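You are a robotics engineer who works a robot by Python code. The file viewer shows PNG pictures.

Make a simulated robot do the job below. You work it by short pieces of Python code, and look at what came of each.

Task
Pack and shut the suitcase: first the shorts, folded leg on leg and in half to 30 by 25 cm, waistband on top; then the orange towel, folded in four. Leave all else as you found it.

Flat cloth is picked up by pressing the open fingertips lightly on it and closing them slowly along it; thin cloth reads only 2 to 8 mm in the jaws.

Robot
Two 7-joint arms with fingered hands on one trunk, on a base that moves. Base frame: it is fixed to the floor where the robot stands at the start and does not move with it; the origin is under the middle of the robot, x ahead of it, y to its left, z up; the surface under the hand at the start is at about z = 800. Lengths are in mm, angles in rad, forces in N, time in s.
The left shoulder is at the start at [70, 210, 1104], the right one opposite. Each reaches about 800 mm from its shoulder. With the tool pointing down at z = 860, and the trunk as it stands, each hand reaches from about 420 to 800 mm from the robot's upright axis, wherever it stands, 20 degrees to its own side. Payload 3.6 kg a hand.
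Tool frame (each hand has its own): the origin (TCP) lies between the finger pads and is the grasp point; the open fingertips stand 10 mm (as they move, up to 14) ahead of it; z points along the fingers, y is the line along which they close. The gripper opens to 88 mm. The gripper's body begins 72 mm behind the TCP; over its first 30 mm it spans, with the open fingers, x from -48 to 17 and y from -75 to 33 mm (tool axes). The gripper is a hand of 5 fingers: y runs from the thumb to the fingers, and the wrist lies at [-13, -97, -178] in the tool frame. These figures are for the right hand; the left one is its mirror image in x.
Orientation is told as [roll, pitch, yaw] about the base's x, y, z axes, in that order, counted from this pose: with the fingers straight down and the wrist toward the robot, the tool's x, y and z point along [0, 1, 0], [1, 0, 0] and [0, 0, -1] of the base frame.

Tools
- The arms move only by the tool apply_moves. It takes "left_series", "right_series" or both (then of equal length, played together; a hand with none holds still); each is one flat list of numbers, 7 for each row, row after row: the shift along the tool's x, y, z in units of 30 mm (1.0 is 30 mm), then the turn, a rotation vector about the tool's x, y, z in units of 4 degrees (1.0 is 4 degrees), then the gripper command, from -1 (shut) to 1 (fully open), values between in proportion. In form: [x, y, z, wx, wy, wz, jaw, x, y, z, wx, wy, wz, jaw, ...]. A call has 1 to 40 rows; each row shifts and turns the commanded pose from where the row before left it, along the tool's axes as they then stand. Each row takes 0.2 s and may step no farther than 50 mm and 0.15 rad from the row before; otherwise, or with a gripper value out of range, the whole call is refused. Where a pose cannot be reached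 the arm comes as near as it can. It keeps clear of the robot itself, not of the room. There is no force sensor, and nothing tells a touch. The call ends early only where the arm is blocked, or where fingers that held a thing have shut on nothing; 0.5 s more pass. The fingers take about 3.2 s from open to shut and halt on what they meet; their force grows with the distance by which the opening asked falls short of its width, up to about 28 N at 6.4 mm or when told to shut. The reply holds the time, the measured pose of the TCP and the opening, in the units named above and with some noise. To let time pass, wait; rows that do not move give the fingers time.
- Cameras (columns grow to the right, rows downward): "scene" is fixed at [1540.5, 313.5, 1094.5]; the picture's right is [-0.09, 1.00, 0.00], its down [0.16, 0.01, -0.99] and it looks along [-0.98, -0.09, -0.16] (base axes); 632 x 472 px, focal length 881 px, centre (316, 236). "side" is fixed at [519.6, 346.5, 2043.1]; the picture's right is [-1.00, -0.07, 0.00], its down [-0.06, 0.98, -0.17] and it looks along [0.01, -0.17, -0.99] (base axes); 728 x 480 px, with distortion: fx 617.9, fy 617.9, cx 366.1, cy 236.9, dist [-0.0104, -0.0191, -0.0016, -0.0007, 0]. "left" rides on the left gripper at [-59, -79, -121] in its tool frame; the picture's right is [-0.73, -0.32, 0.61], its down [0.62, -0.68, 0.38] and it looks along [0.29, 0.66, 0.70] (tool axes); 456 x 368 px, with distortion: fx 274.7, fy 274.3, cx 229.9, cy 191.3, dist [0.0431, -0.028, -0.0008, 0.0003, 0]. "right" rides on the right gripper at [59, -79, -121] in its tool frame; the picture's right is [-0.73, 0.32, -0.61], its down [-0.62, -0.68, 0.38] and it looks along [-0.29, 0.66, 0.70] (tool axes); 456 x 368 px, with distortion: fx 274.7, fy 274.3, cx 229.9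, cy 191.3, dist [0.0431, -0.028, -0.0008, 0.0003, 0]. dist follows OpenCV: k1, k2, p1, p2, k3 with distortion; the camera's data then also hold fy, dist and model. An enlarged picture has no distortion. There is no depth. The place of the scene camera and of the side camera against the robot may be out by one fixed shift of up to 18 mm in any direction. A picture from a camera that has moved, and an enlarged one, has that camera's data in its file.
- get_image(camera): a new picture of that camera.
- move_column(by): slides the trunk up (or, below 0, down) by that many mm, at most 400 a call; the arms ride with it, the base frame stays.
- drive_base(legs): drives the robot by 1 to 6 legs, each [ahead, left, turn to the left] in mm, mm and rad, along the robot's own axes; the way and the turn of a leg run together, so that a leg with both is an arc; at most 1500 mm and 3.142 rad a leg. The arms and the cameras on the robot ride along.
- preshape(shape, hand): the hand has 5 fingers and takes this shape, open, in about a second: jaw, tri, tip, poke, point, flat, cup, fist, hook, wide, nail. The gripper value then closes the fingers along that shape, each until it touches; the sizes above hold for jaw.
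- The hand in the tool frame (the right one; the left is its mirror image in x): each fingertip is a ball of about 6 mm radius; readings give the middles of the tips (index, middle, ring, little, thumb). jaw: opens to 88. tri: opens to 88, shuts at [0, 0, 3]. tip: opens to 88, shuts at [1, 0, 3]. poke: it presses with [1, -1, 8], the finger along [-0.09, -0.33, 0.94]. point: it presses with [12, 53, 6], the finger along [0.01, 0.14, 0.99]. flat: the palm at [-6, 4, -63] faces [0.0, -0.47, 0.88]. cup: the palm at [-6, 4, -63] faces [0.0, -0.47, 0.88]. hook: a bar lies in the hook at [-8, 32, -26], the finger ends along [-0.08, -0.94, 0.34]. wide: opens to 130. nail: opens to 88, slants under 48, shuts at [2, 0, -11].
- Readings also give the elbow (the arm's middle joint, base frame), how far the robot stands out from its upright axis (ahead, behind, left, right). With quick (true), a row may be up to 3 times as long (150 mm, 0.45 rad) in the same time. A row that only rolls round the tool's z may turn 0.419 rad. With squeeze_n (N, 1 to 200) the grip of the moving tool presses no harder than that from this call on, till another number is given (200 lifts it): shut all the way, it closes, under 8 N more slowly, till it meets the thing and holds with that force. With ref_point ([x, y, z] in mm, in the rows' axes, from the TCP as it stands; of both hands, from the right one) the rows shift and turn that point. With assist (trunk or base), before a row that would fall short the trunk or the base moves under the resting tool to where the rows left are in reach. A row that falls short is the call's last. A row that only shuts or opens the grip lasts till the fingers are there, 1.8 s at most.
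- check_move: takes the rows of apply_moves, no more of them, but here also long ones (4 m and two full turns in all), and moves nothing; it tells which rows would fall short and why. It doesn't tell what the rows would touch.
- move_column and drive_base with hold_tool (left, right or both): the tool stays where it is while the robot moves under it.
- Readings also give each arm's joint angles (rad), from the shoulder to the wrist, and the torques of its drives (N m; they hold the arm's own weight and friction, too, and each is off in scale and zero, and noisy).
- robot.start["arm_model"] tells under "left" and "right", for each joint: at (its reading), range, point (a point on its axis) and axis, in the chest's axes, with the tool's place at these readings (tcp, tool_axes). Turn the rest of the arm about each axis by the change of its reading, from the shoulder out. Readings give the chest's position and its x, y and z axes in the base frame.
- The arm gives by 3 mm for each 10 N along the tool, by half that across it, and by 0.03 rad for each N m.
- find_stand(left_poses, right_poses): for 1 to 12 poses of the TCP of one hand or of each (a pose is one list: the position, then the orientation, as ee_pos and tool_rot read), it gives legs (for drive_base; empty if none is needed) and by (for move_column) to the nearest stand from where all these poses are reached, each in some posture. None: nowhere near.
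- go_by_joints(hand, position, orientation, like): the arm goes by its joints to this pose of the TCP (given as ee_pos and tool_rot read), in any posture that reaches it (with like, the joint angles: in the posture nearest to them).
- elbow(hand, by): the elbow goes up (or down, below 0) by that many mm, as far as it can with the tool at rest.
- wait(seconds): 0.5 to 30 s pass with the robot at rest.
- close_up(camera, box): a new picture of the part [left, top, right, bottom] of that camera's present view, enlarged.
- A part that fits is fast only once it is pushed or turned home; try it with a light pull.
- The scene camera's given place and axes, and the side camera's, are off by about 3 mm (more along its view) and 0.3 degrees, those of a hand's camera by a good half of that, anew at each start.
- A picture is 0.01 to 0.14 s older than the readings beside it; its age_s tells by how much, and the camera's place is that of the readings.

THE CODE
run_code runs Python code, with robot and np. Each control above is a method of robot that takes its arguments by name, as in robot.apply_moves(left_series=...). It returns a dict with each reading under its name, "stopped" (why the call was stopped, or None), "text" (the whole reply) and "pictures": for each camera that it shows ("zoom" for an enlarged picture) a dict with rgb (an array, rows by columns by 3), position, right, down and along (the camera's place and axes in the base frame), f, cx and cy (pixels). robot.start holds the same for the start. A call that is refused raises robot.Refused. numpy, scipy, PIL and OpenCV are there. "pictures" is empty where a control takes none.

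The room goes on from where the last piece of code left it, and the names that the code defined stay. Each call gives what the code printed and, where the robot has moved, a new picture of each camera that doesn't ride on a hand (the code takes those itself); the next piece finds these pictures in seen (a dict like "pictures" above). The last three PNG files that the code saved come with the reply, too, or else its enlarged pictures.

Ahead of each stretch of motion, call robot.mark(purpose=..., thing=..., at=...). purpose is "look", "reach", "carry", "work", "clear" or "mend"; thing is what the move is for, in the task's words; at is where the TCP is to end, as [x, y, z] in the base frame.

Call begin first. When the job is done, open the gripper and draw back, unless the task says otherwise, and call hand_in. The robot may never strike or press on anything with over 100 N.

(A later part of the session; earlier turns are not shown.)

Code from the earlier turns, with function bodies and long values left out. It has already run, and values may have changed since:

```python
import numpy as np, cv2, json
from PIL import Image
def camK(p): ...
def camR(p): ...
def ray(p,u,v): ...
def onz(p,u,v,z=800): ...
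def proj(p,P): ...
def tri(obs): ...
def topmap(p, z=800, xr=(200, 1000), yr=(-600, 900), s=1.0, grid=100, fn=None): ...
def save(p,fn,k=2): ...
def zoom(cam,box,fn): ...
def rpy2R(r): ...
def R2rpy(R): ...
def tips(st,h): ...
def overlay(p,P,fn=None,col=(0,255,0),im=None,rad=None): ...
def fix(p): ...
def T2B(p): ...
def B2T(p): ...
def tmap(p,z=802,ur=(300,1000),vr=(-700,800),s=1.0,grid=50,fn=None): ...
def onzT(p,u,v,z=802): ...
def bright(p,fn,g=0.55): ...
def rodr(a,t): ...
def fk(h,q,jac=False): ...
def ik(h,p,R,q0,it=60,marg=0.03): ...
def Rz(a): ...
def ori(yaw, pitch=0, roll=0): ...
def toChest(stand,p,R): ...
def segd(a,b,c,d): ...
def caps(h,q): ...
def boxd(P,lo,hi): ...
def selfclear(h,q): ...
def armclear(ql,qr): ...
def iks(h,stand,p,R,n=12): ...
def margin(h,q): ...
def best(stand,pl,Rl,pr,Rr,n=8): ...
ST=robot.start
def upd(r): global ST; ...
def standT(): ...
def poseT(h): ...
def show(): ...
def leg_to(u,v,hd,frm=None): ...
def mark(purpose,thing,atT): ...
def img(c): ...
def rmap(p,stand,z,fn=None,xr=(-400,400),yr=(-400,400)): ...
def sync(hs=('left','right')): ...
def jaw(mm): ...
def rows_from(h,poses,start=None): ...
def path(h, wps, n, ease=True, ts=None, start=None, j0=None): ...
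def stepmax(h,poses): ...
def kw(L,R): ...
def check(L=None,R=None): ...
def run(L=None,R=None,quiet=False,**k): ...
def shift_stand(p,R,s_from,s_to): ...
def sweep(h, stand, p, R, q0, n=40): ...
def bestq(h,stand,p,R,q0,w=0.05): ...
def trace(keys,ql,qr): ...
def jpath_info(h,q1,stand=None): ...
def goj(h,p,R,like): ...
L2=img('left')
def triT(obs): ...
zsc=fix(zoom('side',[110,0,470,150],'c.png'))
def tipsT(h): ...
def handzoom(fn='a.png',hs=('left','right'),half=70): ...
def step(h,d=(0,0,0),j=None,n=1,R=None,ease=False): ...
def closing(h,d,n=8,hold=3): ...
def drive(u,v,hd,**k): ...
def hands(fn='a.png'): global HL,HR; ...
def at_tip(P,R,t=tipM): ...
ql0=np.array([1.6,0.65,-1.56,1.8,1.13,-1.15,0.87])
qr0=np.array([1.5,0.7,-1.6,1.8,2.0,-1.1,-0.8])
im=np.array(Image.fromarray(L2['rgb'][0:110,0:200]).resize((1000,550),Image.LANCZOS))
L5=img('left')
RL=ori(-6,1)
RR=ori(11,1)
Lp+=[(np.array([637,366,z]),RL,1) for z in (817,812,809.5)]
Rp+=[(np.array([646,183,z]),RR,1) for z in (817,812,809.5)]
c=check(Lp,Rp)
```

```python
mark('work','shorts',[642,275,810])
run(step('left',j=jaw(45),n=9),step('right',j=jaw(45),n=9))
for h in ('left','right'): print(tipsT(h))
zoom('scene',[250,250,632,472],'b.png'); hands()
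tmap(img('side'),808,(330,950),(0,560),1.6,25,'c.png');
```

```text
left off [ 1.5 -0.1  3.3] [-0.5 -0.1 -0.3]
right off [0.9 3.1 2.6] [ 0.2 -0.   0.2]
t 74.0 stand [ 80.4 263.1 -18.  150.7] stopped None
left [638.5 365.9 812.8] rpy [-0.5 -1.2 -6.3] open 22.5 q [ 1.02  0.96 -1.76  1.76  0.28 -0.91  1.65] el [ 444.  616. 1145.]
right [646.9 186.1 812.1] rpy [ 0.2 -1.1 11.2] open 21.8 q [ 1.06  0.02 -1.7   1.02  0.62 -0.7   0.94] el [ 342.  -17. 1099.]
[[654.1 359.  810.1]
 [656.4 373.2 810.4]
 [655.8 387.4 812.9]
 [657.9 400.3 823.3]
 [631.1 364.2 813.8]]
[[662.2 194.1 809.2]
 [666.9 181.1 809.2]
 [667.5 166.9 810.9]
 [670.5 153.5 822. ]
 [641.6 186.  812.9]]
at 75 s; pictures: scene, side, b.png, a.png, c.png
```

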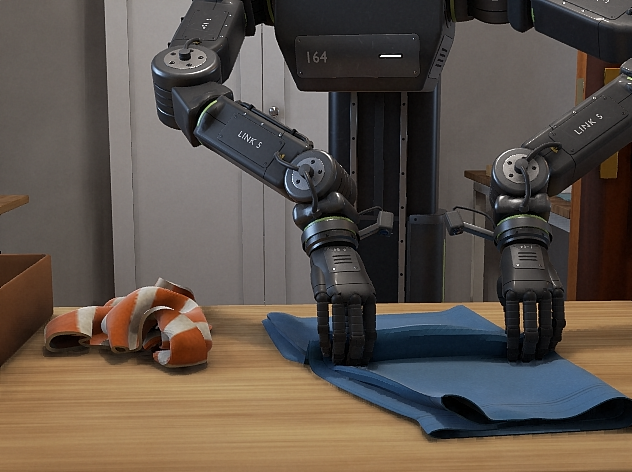

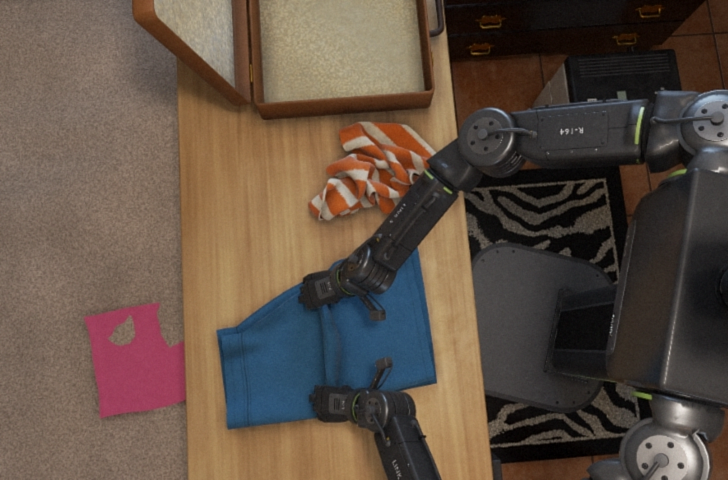

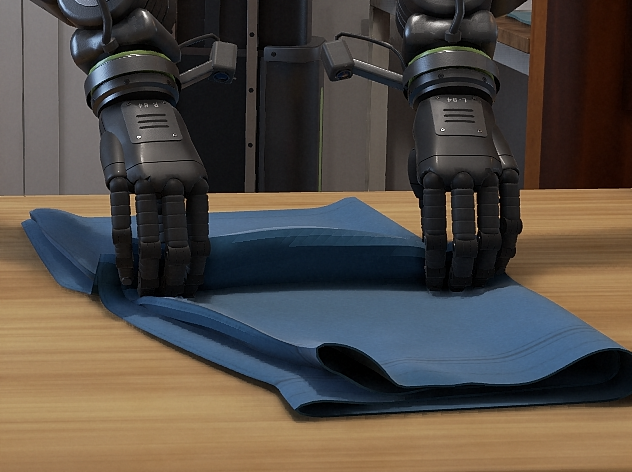

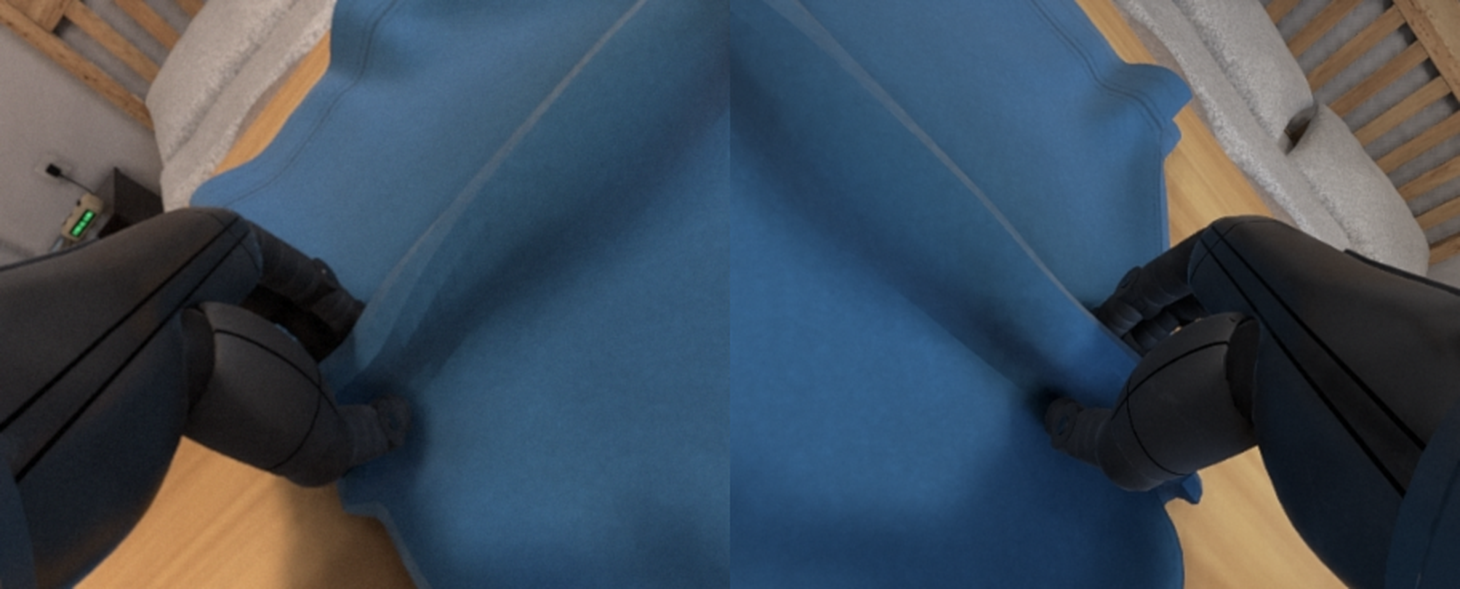

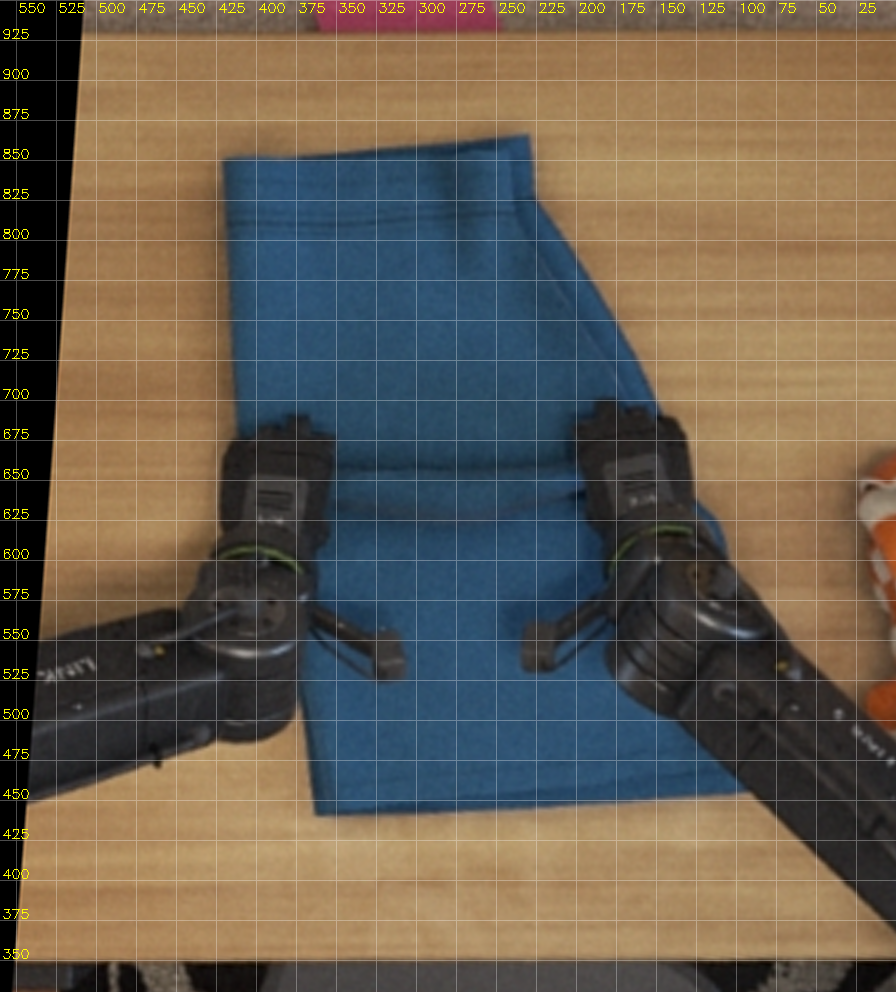

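```python
run(step('left',j=-1,n=7)+step('left',j=-1,n=1)*2,step('right',j=-1,n=7)+step('right',j=-1,n=1)*2)
for h in ('left','right'): print(tipsT(h))
if min(ST['left_opening'],ST['right_opening'])>5:
    mark('carry','shorts',[510,-370,850])
    Lp=path('left',[([640,366,930],ori(-7),-1)],9); Rp=path('right',[([648,184,930],ori(10),-1)],9)
    run(Lp,Rp)
zoom('scene',[250,180,632,472],'b.png'); hands()
```

```text
left off [ 1.1 -1.   4.3] [-0.5 -0.3 -0.4]
right off [0.3 2.8 3.4] [ 0.1 -0.1  0.3]
t 78.2 stand [ 80.3 263.2 -18.  150.7] stopped None
left [638.1 365.  813.8] rpy [-0.5 -1.3 -6.4] open 14.2 q [ 1.02  0.96 -1.76  1.76  0.28 -0.9   1.65] el [ 444.  616. 1145.]
right [646.3 185.8 812.9] rpy [ 0.1 -1.1 11.3] open 12.0 q [ 1.06  0.02 -1.7   1.02  0.62 -0.7   0.94] el [ 342.  -17. 1100.]
[[653.9 362.5 811.1]
 [653.8 372.8 811. ]
 [650.7 386.1 813.8]
 [652.9 398.9 823.4]
 [639.  361.8 815.8]]
[[659.7 192.1 810. ]
 [660.6 179.8 810.2]
 [661.1 164.9 812. ]
 [663.3 153.1 823.6]
 [644.2 187.7 813.7]]
left off [ 0.3  1.1 -0.9] [-0.1 -0.2 -0.3]
right off [ 0.6  3.1 -0.8] [-0.  -0.   0.4]
t 80.7 stand [ 80.3 263.2 -18.  150.5] stopped None
left [640.3 367.1 929.1] rpy [-0.1 -0.2 -7.3] open 9.0 q [ 1.25  1.12 -1.7   2.03  0.56 -1.08  1.43] el [ 437.  647. 1200.]
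right [648.6 187.1 929.2] rpy [ 0.   0.  10.4] open 11.5 q [ 1.27  0.12 -1.64  1.34  0.77 -0.96  0.96] el [ 359.  -56. 1160.]
at 81 s; pictures: scene, side, b.png, a.png
```

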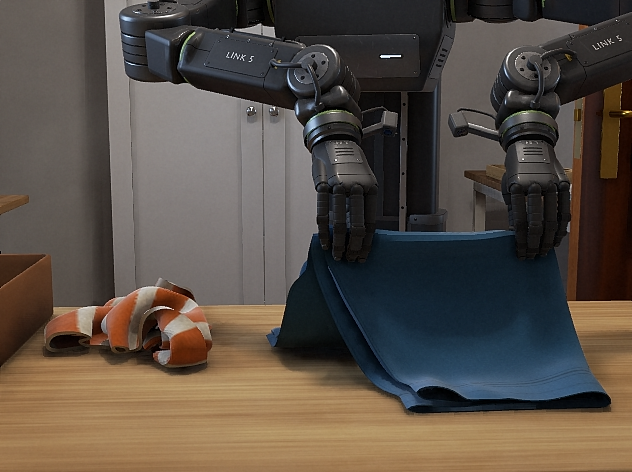

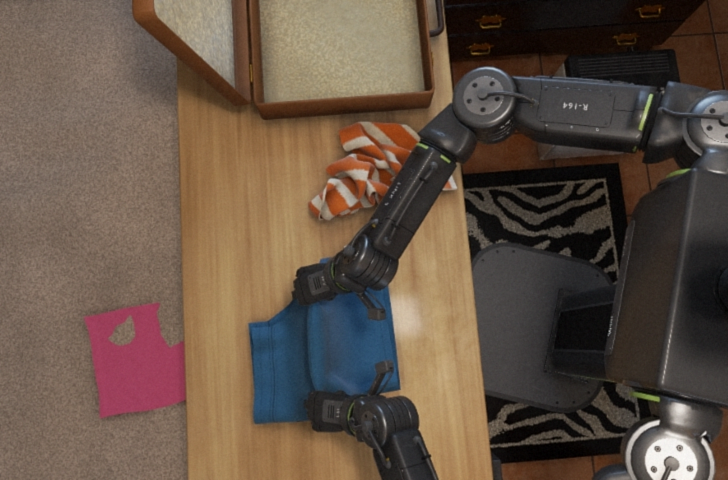

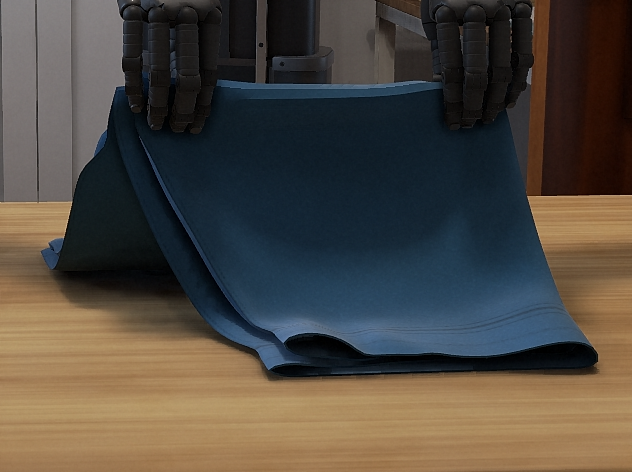

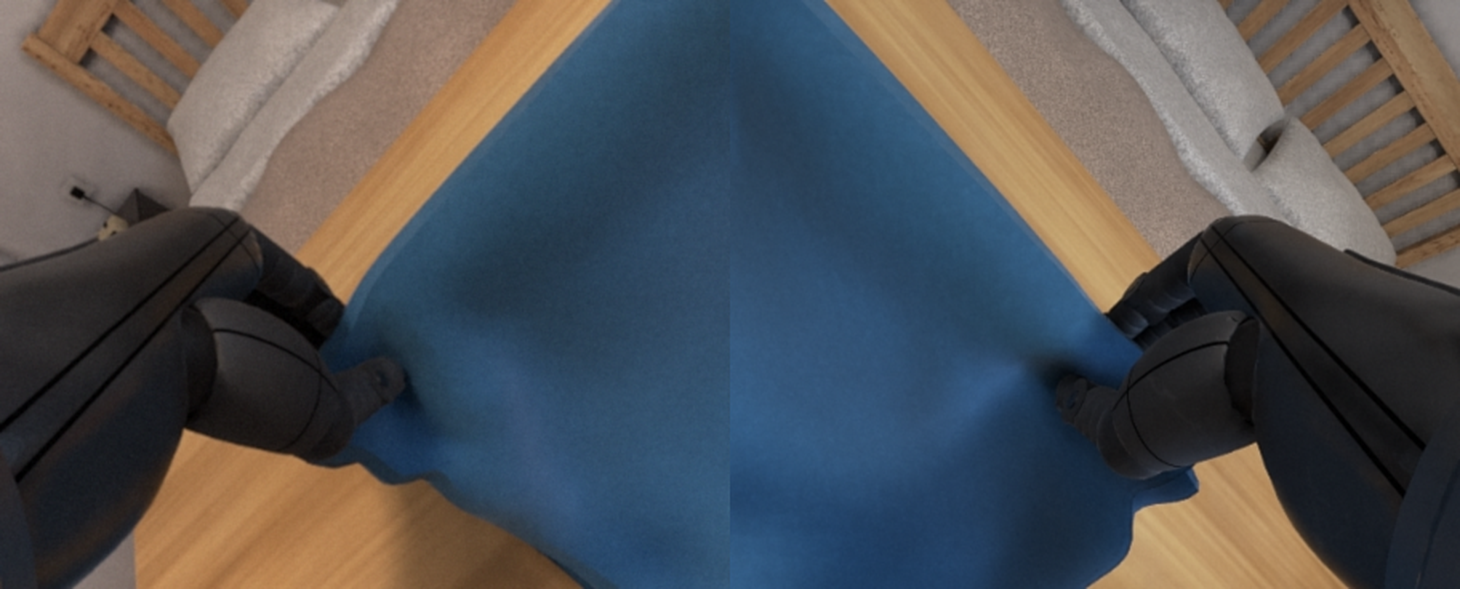

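```python
sync()
def pair(c,z,yaw=0,half=91,toe=9,pitch=0,toeL=None,pitchL=None,jl=-1,jr=-1):
    e=Rz(np.radians(yaw))[:,1]; c=np.array([c[0],c[1],z],float)
    return (c+e*half,ori(yaw-(toe if toeL is None else toeL),pitch if pitchL is None else pitchL),jl),(c-e*half,ori(yaw+toe,pitch),jr)
W=[pair((648,272),1030,2),pair((665,225),1105,1),pair((690,110),1130,0)]
Lp=path('left',[w[0] for w in W],16); Rp=path('right',[w[1] for w in W],16)
c=check(Lp,Rp)
if 'fall short' not in c['text']:
    run(Lp,Rp)
    zoom('scene',[100,0,632,400],'b.png'); hands()
```

```text
left 16 max step [27.856  0.005]
right 16 max step [27.691  0.005]
every row is in reach
left fingertips at the last pose, as now bent (base frame): [[672.0, 292.0, 1127.0], [668.0, 302.0, 1127.0], [665.0, 316.0, 1130.0], [667.0, 329.0, 1140.0], [659.0, 288.0, 1132.0]]
right fingertips at the last pose, as now bent (base frame): [[694.0, 116.0, 1127.0], [694.0, 106.0, 1127.0], [696.0, 91.0, 1129.0], [699.0, 79.0, 1140.0], [678.0, 113.0, 1131.0]]
left off [ 1.4 -0.9 -0.1] [-0.1  0.3  0.2]
right off [-0.5 -0.6  0. ] [0.2 0.1 0.1]
t 84.6 stand [ 80.3 263.2 -18.  150.7] stopped None
left [ 691.4  200.1 1129.9] rpy [-0.1  0.3 -8.8] open 9.0 q [ 1.92  0.59 -1.89  1.69  1.22 -1.23  1.36] el [ 502.  505. 1340.]
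right [ 689.5   18.4 1130. ] rpy [0.2 0.1 9.1] open 11.5 q [ 1.56  0.4  -1.39  1.29  1.25 -1.14  0.44] el [ 332. -137. 1257.]
at 85 s; pictures: scene, side, b.png, a.png
```

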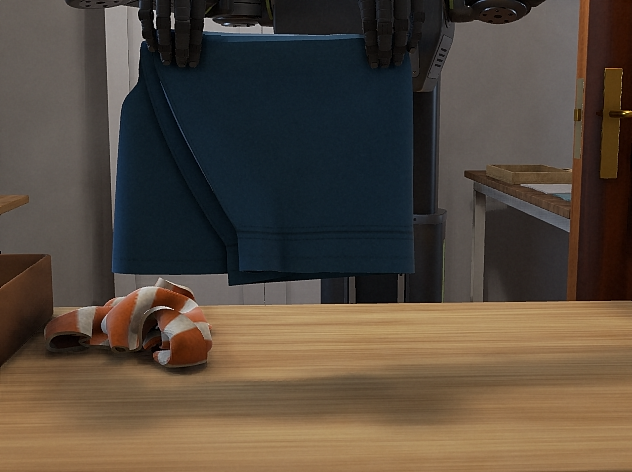

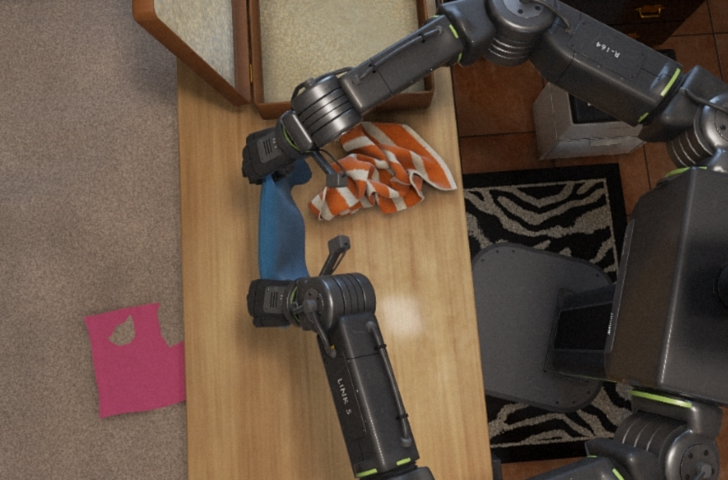

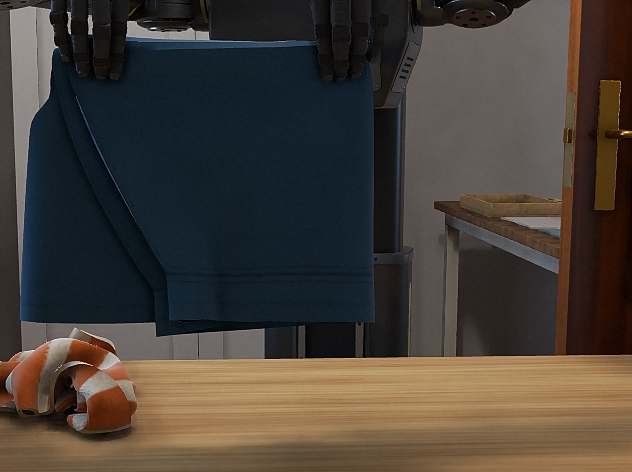

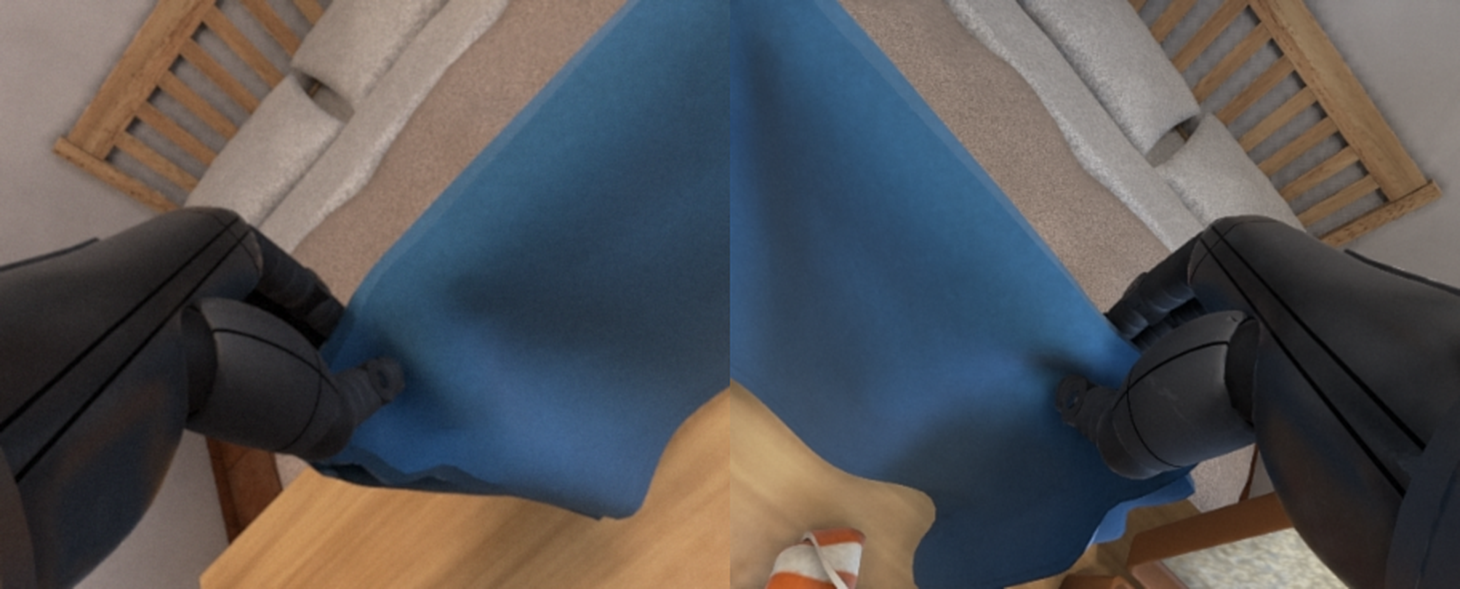

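```python
drive(80,-58,-18)
VC=-372
W=[pair((725,VC+60),1128),pair((732,VC),1090),pair((732,VC),1040)]
Lp=path('left',[w[0] for w in W],12); Rp=path('right',[w[1] for w in W],12)
W2=[pair((690,VC),1010),pair((600,VC),935,pitch=5,toeL=12),pair((495,VC),850,pitch=14,pitchL=8,toeL=14)]
Lp2=path('left',[w[0] for w in W2],16,start=Lp[-1][:2],j0=-1); Rp2=path('right',[w[1] for w in W2],16,start=Rp[-1][:2],j0=-1)
c=check(Lp+Lp2,Rp+Rp2)
hands()
```

```text
t 89.9 stand [ 81.8 -58.5 -17.1 150.7] stopped None
left [ 693.8 -117.4 1130.1] rpy [-0.1  0.3 -8.2] open 9.0 q [ 1.92  0.59 -1.89  1.69  1.22 -1.23  1.36] el [ 501.  187. 1340.]
right [ 693.8 -298.6 1129.9] rpy [0.2 0.1 9.7] open 11.5 q [ 1.56  0.4  -1.39  1.29  1.25 -1.14  0.44] el [ 339. -457. 1258.]
left 28 max step [28.335  0.021]
right 28 max step [28.348  0.027]
every row is in reach
left fingertips at the last pose, as now bent (base frame): [[544.0, -213.0, 849.0], [540.0, -201.0, 849.0], [538.0, -188.0, 850.0], [539.0, -175.0, 861.0], [530.0, -215.0, 852.0]]
right fingertips at the last pose, as now bent (base frame): [[568.0, -384.0, 851.0], [568.0, -395.0, 850.0], [570.0, -411.0, 852.0], [570.0, -423.0, 862.0], [552.0, -389.0, 851.0]]
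at 90 s; pictures: scene, side, a.png
```

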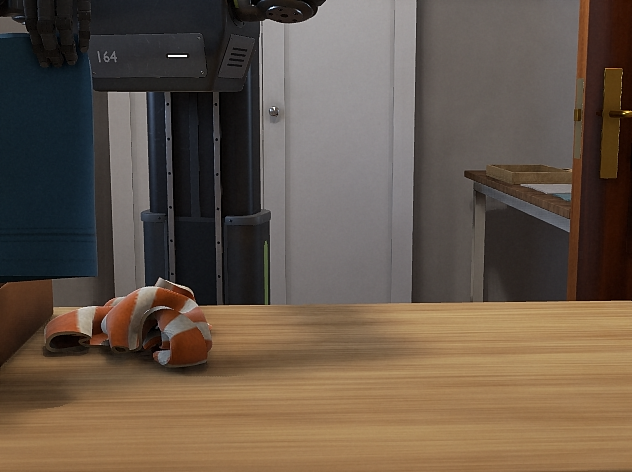

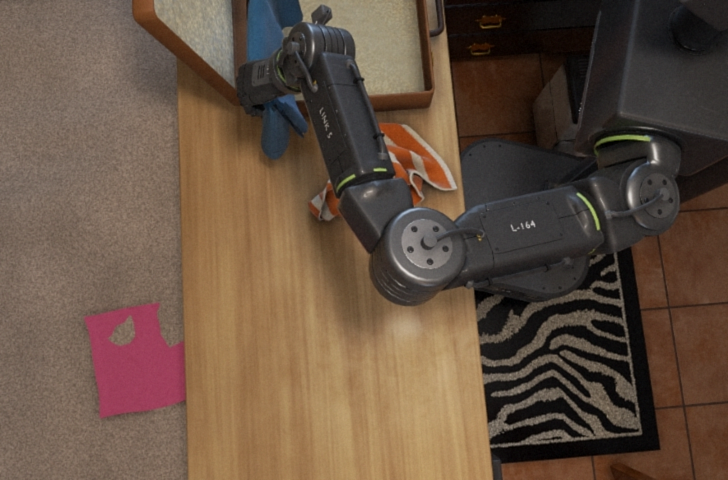

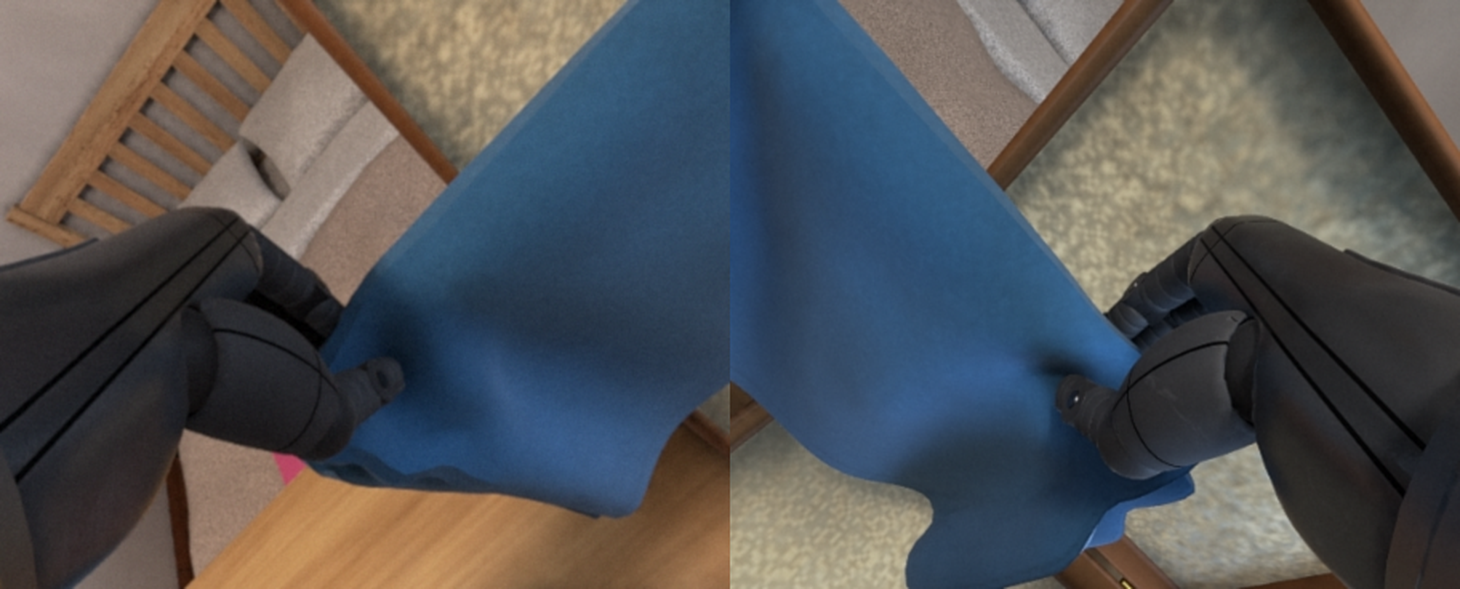

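```python
za=fix(zoom('side',[200,0,440,180],'a.png'))
Image.fromarray(np.hstack([tmap(HL,908,(550,850),(-450,-50),1.7,25),tmap(HR,908,(550,850),(-450,-50),1.7,25)])).save('b.png')
tmap(za,908,(550,850),(-450,-50),2,25,'c.png');
```

```text
at 91 s; pictures: a.png, b.png, c.png
```

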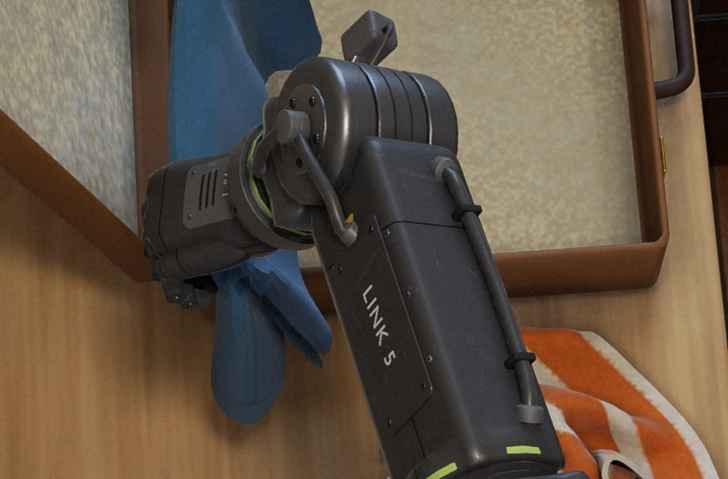

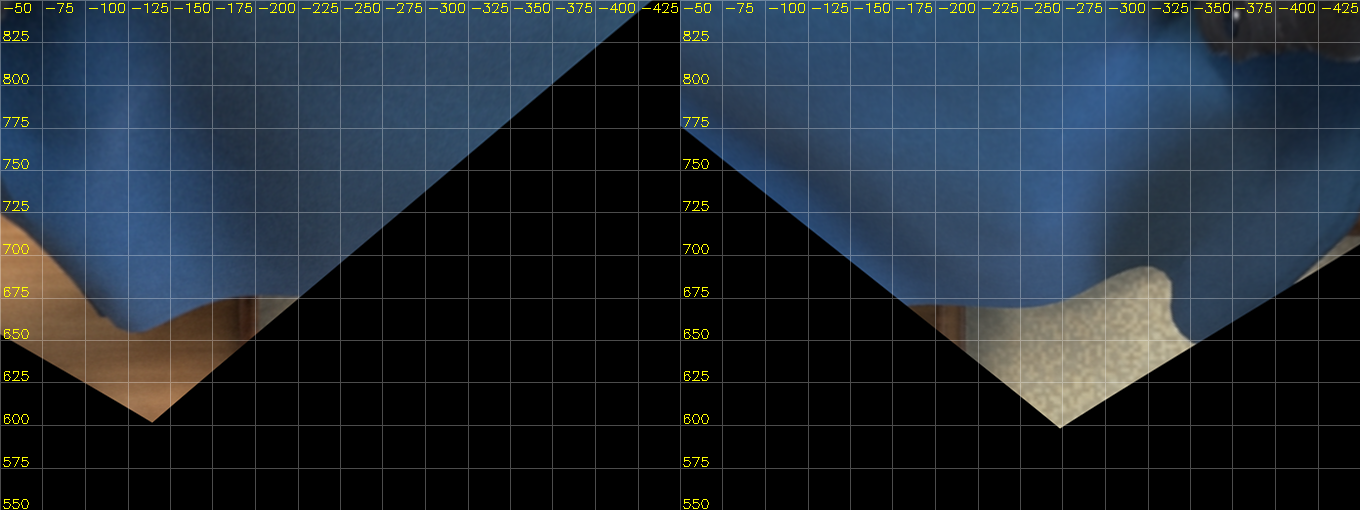

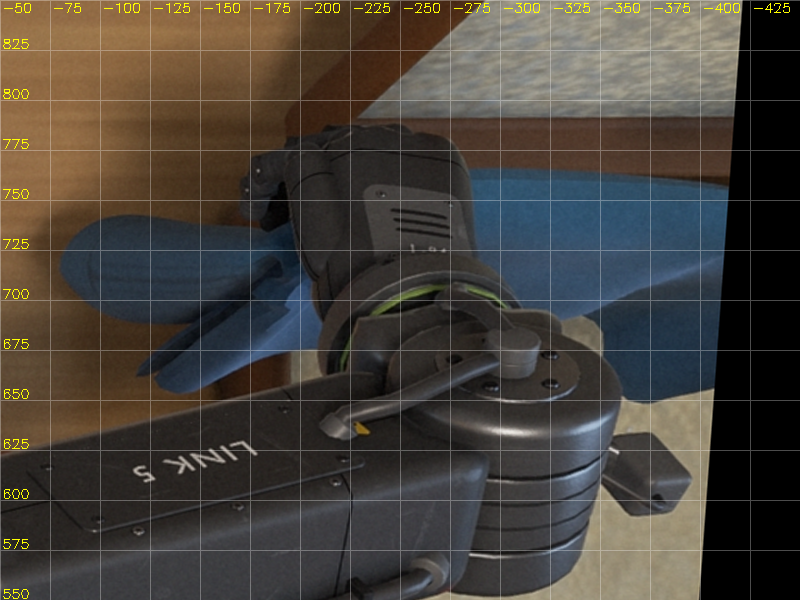

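```python
VC=-374
W=[pair((698,VC+30),1128),pair((700,VC),1100,pitch=6),pair((716,VC),1055,pitch=10),pair((708,VC),1032,pitch=10),pair((670,VC),1020,pitch=10),pair((640,VC),1010,pitch=10)]
Lp=path('left',[w[0] for w in W],18); Rp=path('right',[w[1] for w in W],18)
c=check(Lp,Rp)
if 'fall short' not in c['text']:
    run(Lp,Rp)
    hands(); za=fix(zoom('side',[200,0,440,160],'b.png'))
```

```text
left 18 max step [24.866  0.058]
right 18 max step [24.773  0.058]
every row is in reach
left fingertips at the last pose, as now bent (base frame): [[688.0, -193.0, 1010.0], [683.0, -182.0, 1009.0], [680.0, -169.0, 1010.0], [679.0, -156.0, 1021.0], [674.0, -197.0, 1012.0]]
right fingertips at the last pose, as now bent (base frame): [[711.0, -366.0, 1010.0], [711.0, -377.0, 1009.0], [713.0, -392.0, 1011.0], [714.0, -405.0, 1022.0], [695.0, -371.0, 1011.0]]
left off [-0.4 -1.   0.6] [ 0.1 -0.2 -0.2]
right off [-0.2  0.3 -0.5] [ 0.  -0.   0.3]
t 95.6 stand [ 81.8 -58.5 -17.1 151.2] stopped None
left [ 639.6 -284.  1010.6] rpy [  0.2 -10.2  -9.2] open 9.0 q [ 1.71  0.04 -2.05  1.45  0.88 -1.21  1.85] el [ 500.   17. 1284.]
right [ 639.8 -464.7 1009.5] rpy [  0.  -10.    9.3] open 11.5 q [ 1.22  0.85 -1.32  1.45  1.22 -0.71  0.17] el [ 226. -544. 1185.]
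at 96 s; pictures: scene, side, a.png, b.png
```

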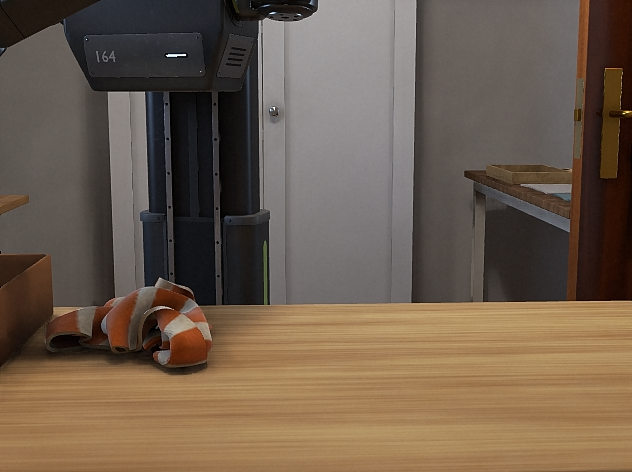

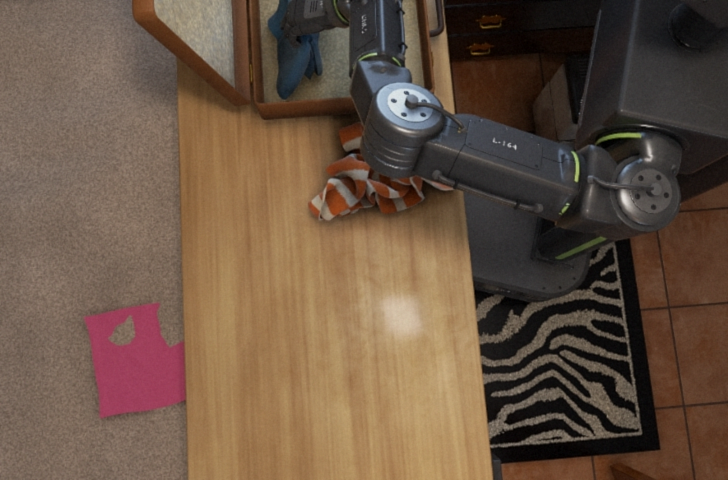

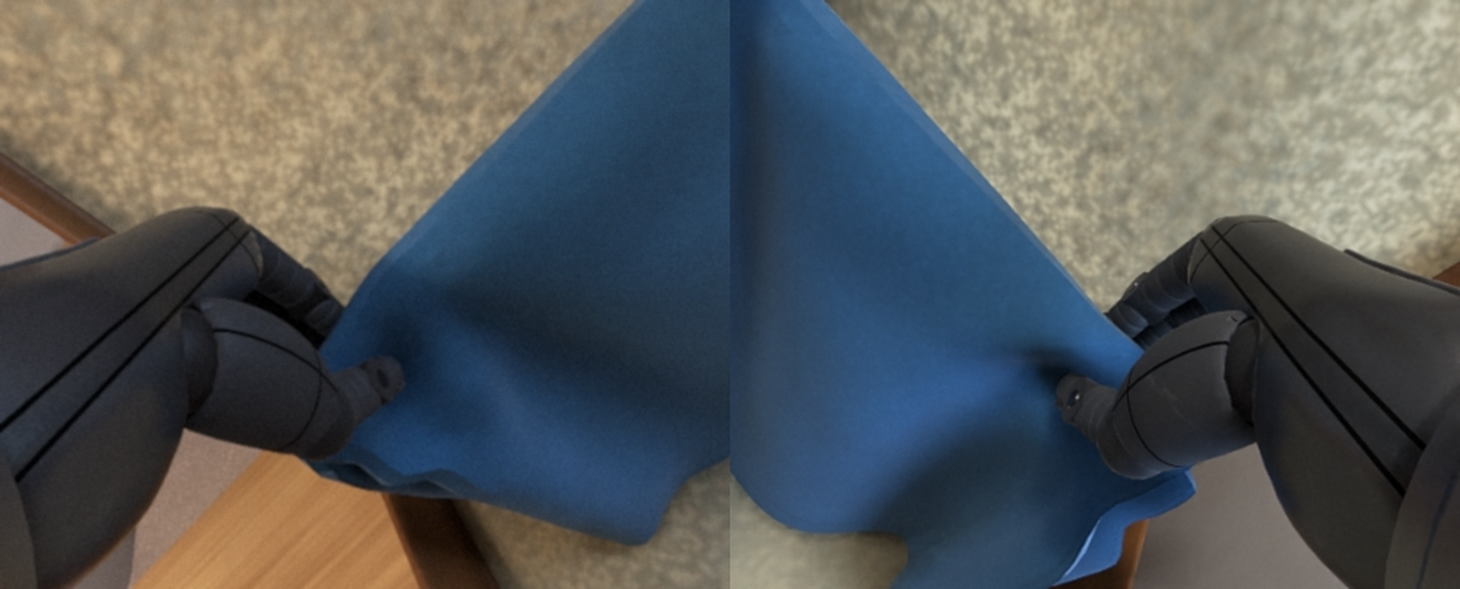

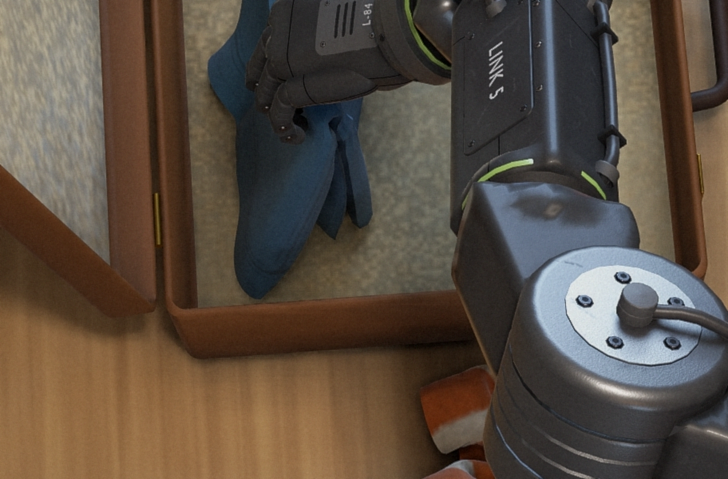

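```python
zl=zoom('left',[300,240,456,366],'a.png'); zr=zoom('right',[0,240,156,366],'a.png')
Image.fromarray((255*(np.hstack([zl['rgb'],zr['rgb']])/255.)**0.6).astype(np.uint8)).resize((1460,589),Image.LANCZOS).save('a.png')
zb=fix(zoom('side',[260,10,360,110],'b.png')); bright(zb,'b.png',0.6)
Image.fromarray(np.hstack([tmap(HL,808,(550,800),(-600,-200),1.7,25),tmap(HR,808,(550,800),(-600,-200),1.7,25)])).save('c.png')
for z in (808,830): print(onzT(za,360,228,z),onzT(za,334,240,z),onzT(za,256,298,z),onzT(HL,645/1.6,544/1.6,z))
```

```text
[ 631.8 -288.   808. ] [ 650.7 -280.3  808. ] [ 708.1 -240.9  808. ] [ 618.3 -296.1  808. ]
[ 630.7 -277.9  830. ] [ 649.3 -270.3  830. ] [ 705.7 -231.6  830. ] [ 612.2 -298.3  830. ]
at 97 s; pictures: a.png, b.png, c.png
```

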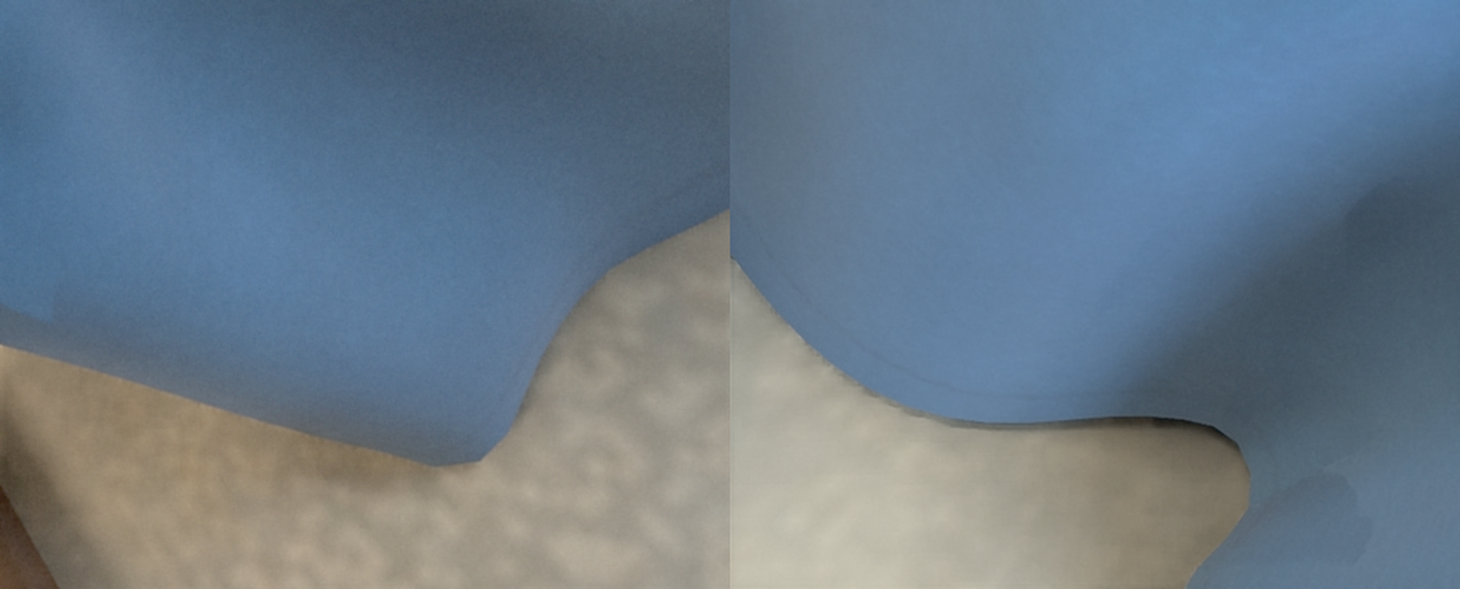

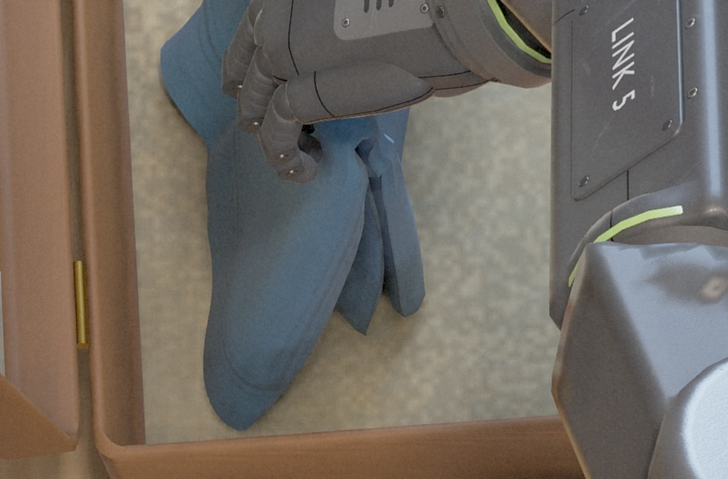

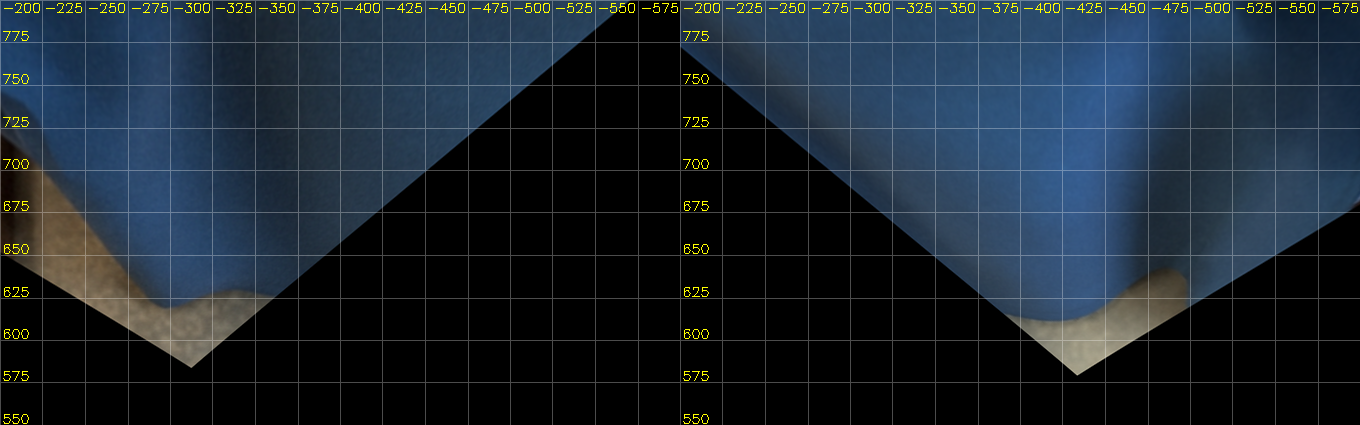

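```python
W=[pair((580,VC),988,pitch=12,toeL=11)]
Lp=path('left',[w[0] for w in W],3,ease=False); Rp=path('right',[w[1] for w in W],3,ease=False)
c=check(Lp,Rp)
if 'fall short' not in c['text']:
    run(Lp,Rp)
    hands(); 
    zl=zoom('left',[280,226,456,368],'b.png'); zr=zoom('right',[0,226,176,368],'b.png')
    Image.fromarray((255*(np.hstack([zl['rgb'],zr['rgb']])/255.)**0.6).astype(np.uint8)).resize((1460,589),Image.LANCZOS).save('b.png')
    zb=fix(zoom('side',[250,0,400,110],'c.png')); bright(zb,'c.png',0.6)
```

```text
left 3 max step [21.302  0.016]
right 3 max step [21.302  0.012]
every row is in reach
left fingertips at the last pose, as now bent (base frame): [[628.0, -202.0, 988.0], [624.0, -191.0, 987.0], [621.0, -178.0, 988.0], [621.0, -165.0, 999.0], [614.0, -206.0, 990.0]]
right fingertips at the last pose, as now bent (base frame): [[652.0, -374.0, 988.0], [652.0, -386.0, 988.0], [653.0, -401.0, 989.0], [654.0, -413.0, 1000.0], [636.0, -379.0, 989.0]]
left off [-0.  -0.4  0.1] [ 0.  -0.3 -0.1]
right off [-0.2 -0.   0.2] [0.2 0.1 0. ]
t 97.7 stand [ 81.8 -58.5 -17.1 150.8] stopped None
left [ 580.  -283.4  988.1] rpy [  0.1 -12.3 -11.1] open 9.0 q [ 1.69  0.01 -2.08  1.64  0.78 -1.32  2.04] el [ 498.    9. 1278.]
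right [ 579.8 -465.   988.2] rpy [  0.2 -11.9   9. ] open 11.5 q [ 1.1   1.04 -1.31  1.7   1.08 -0.62  0.32] el [ 168. -566. 1180.]
at 98 s; pictures: scene, side, a.png, b.png, c.png
```

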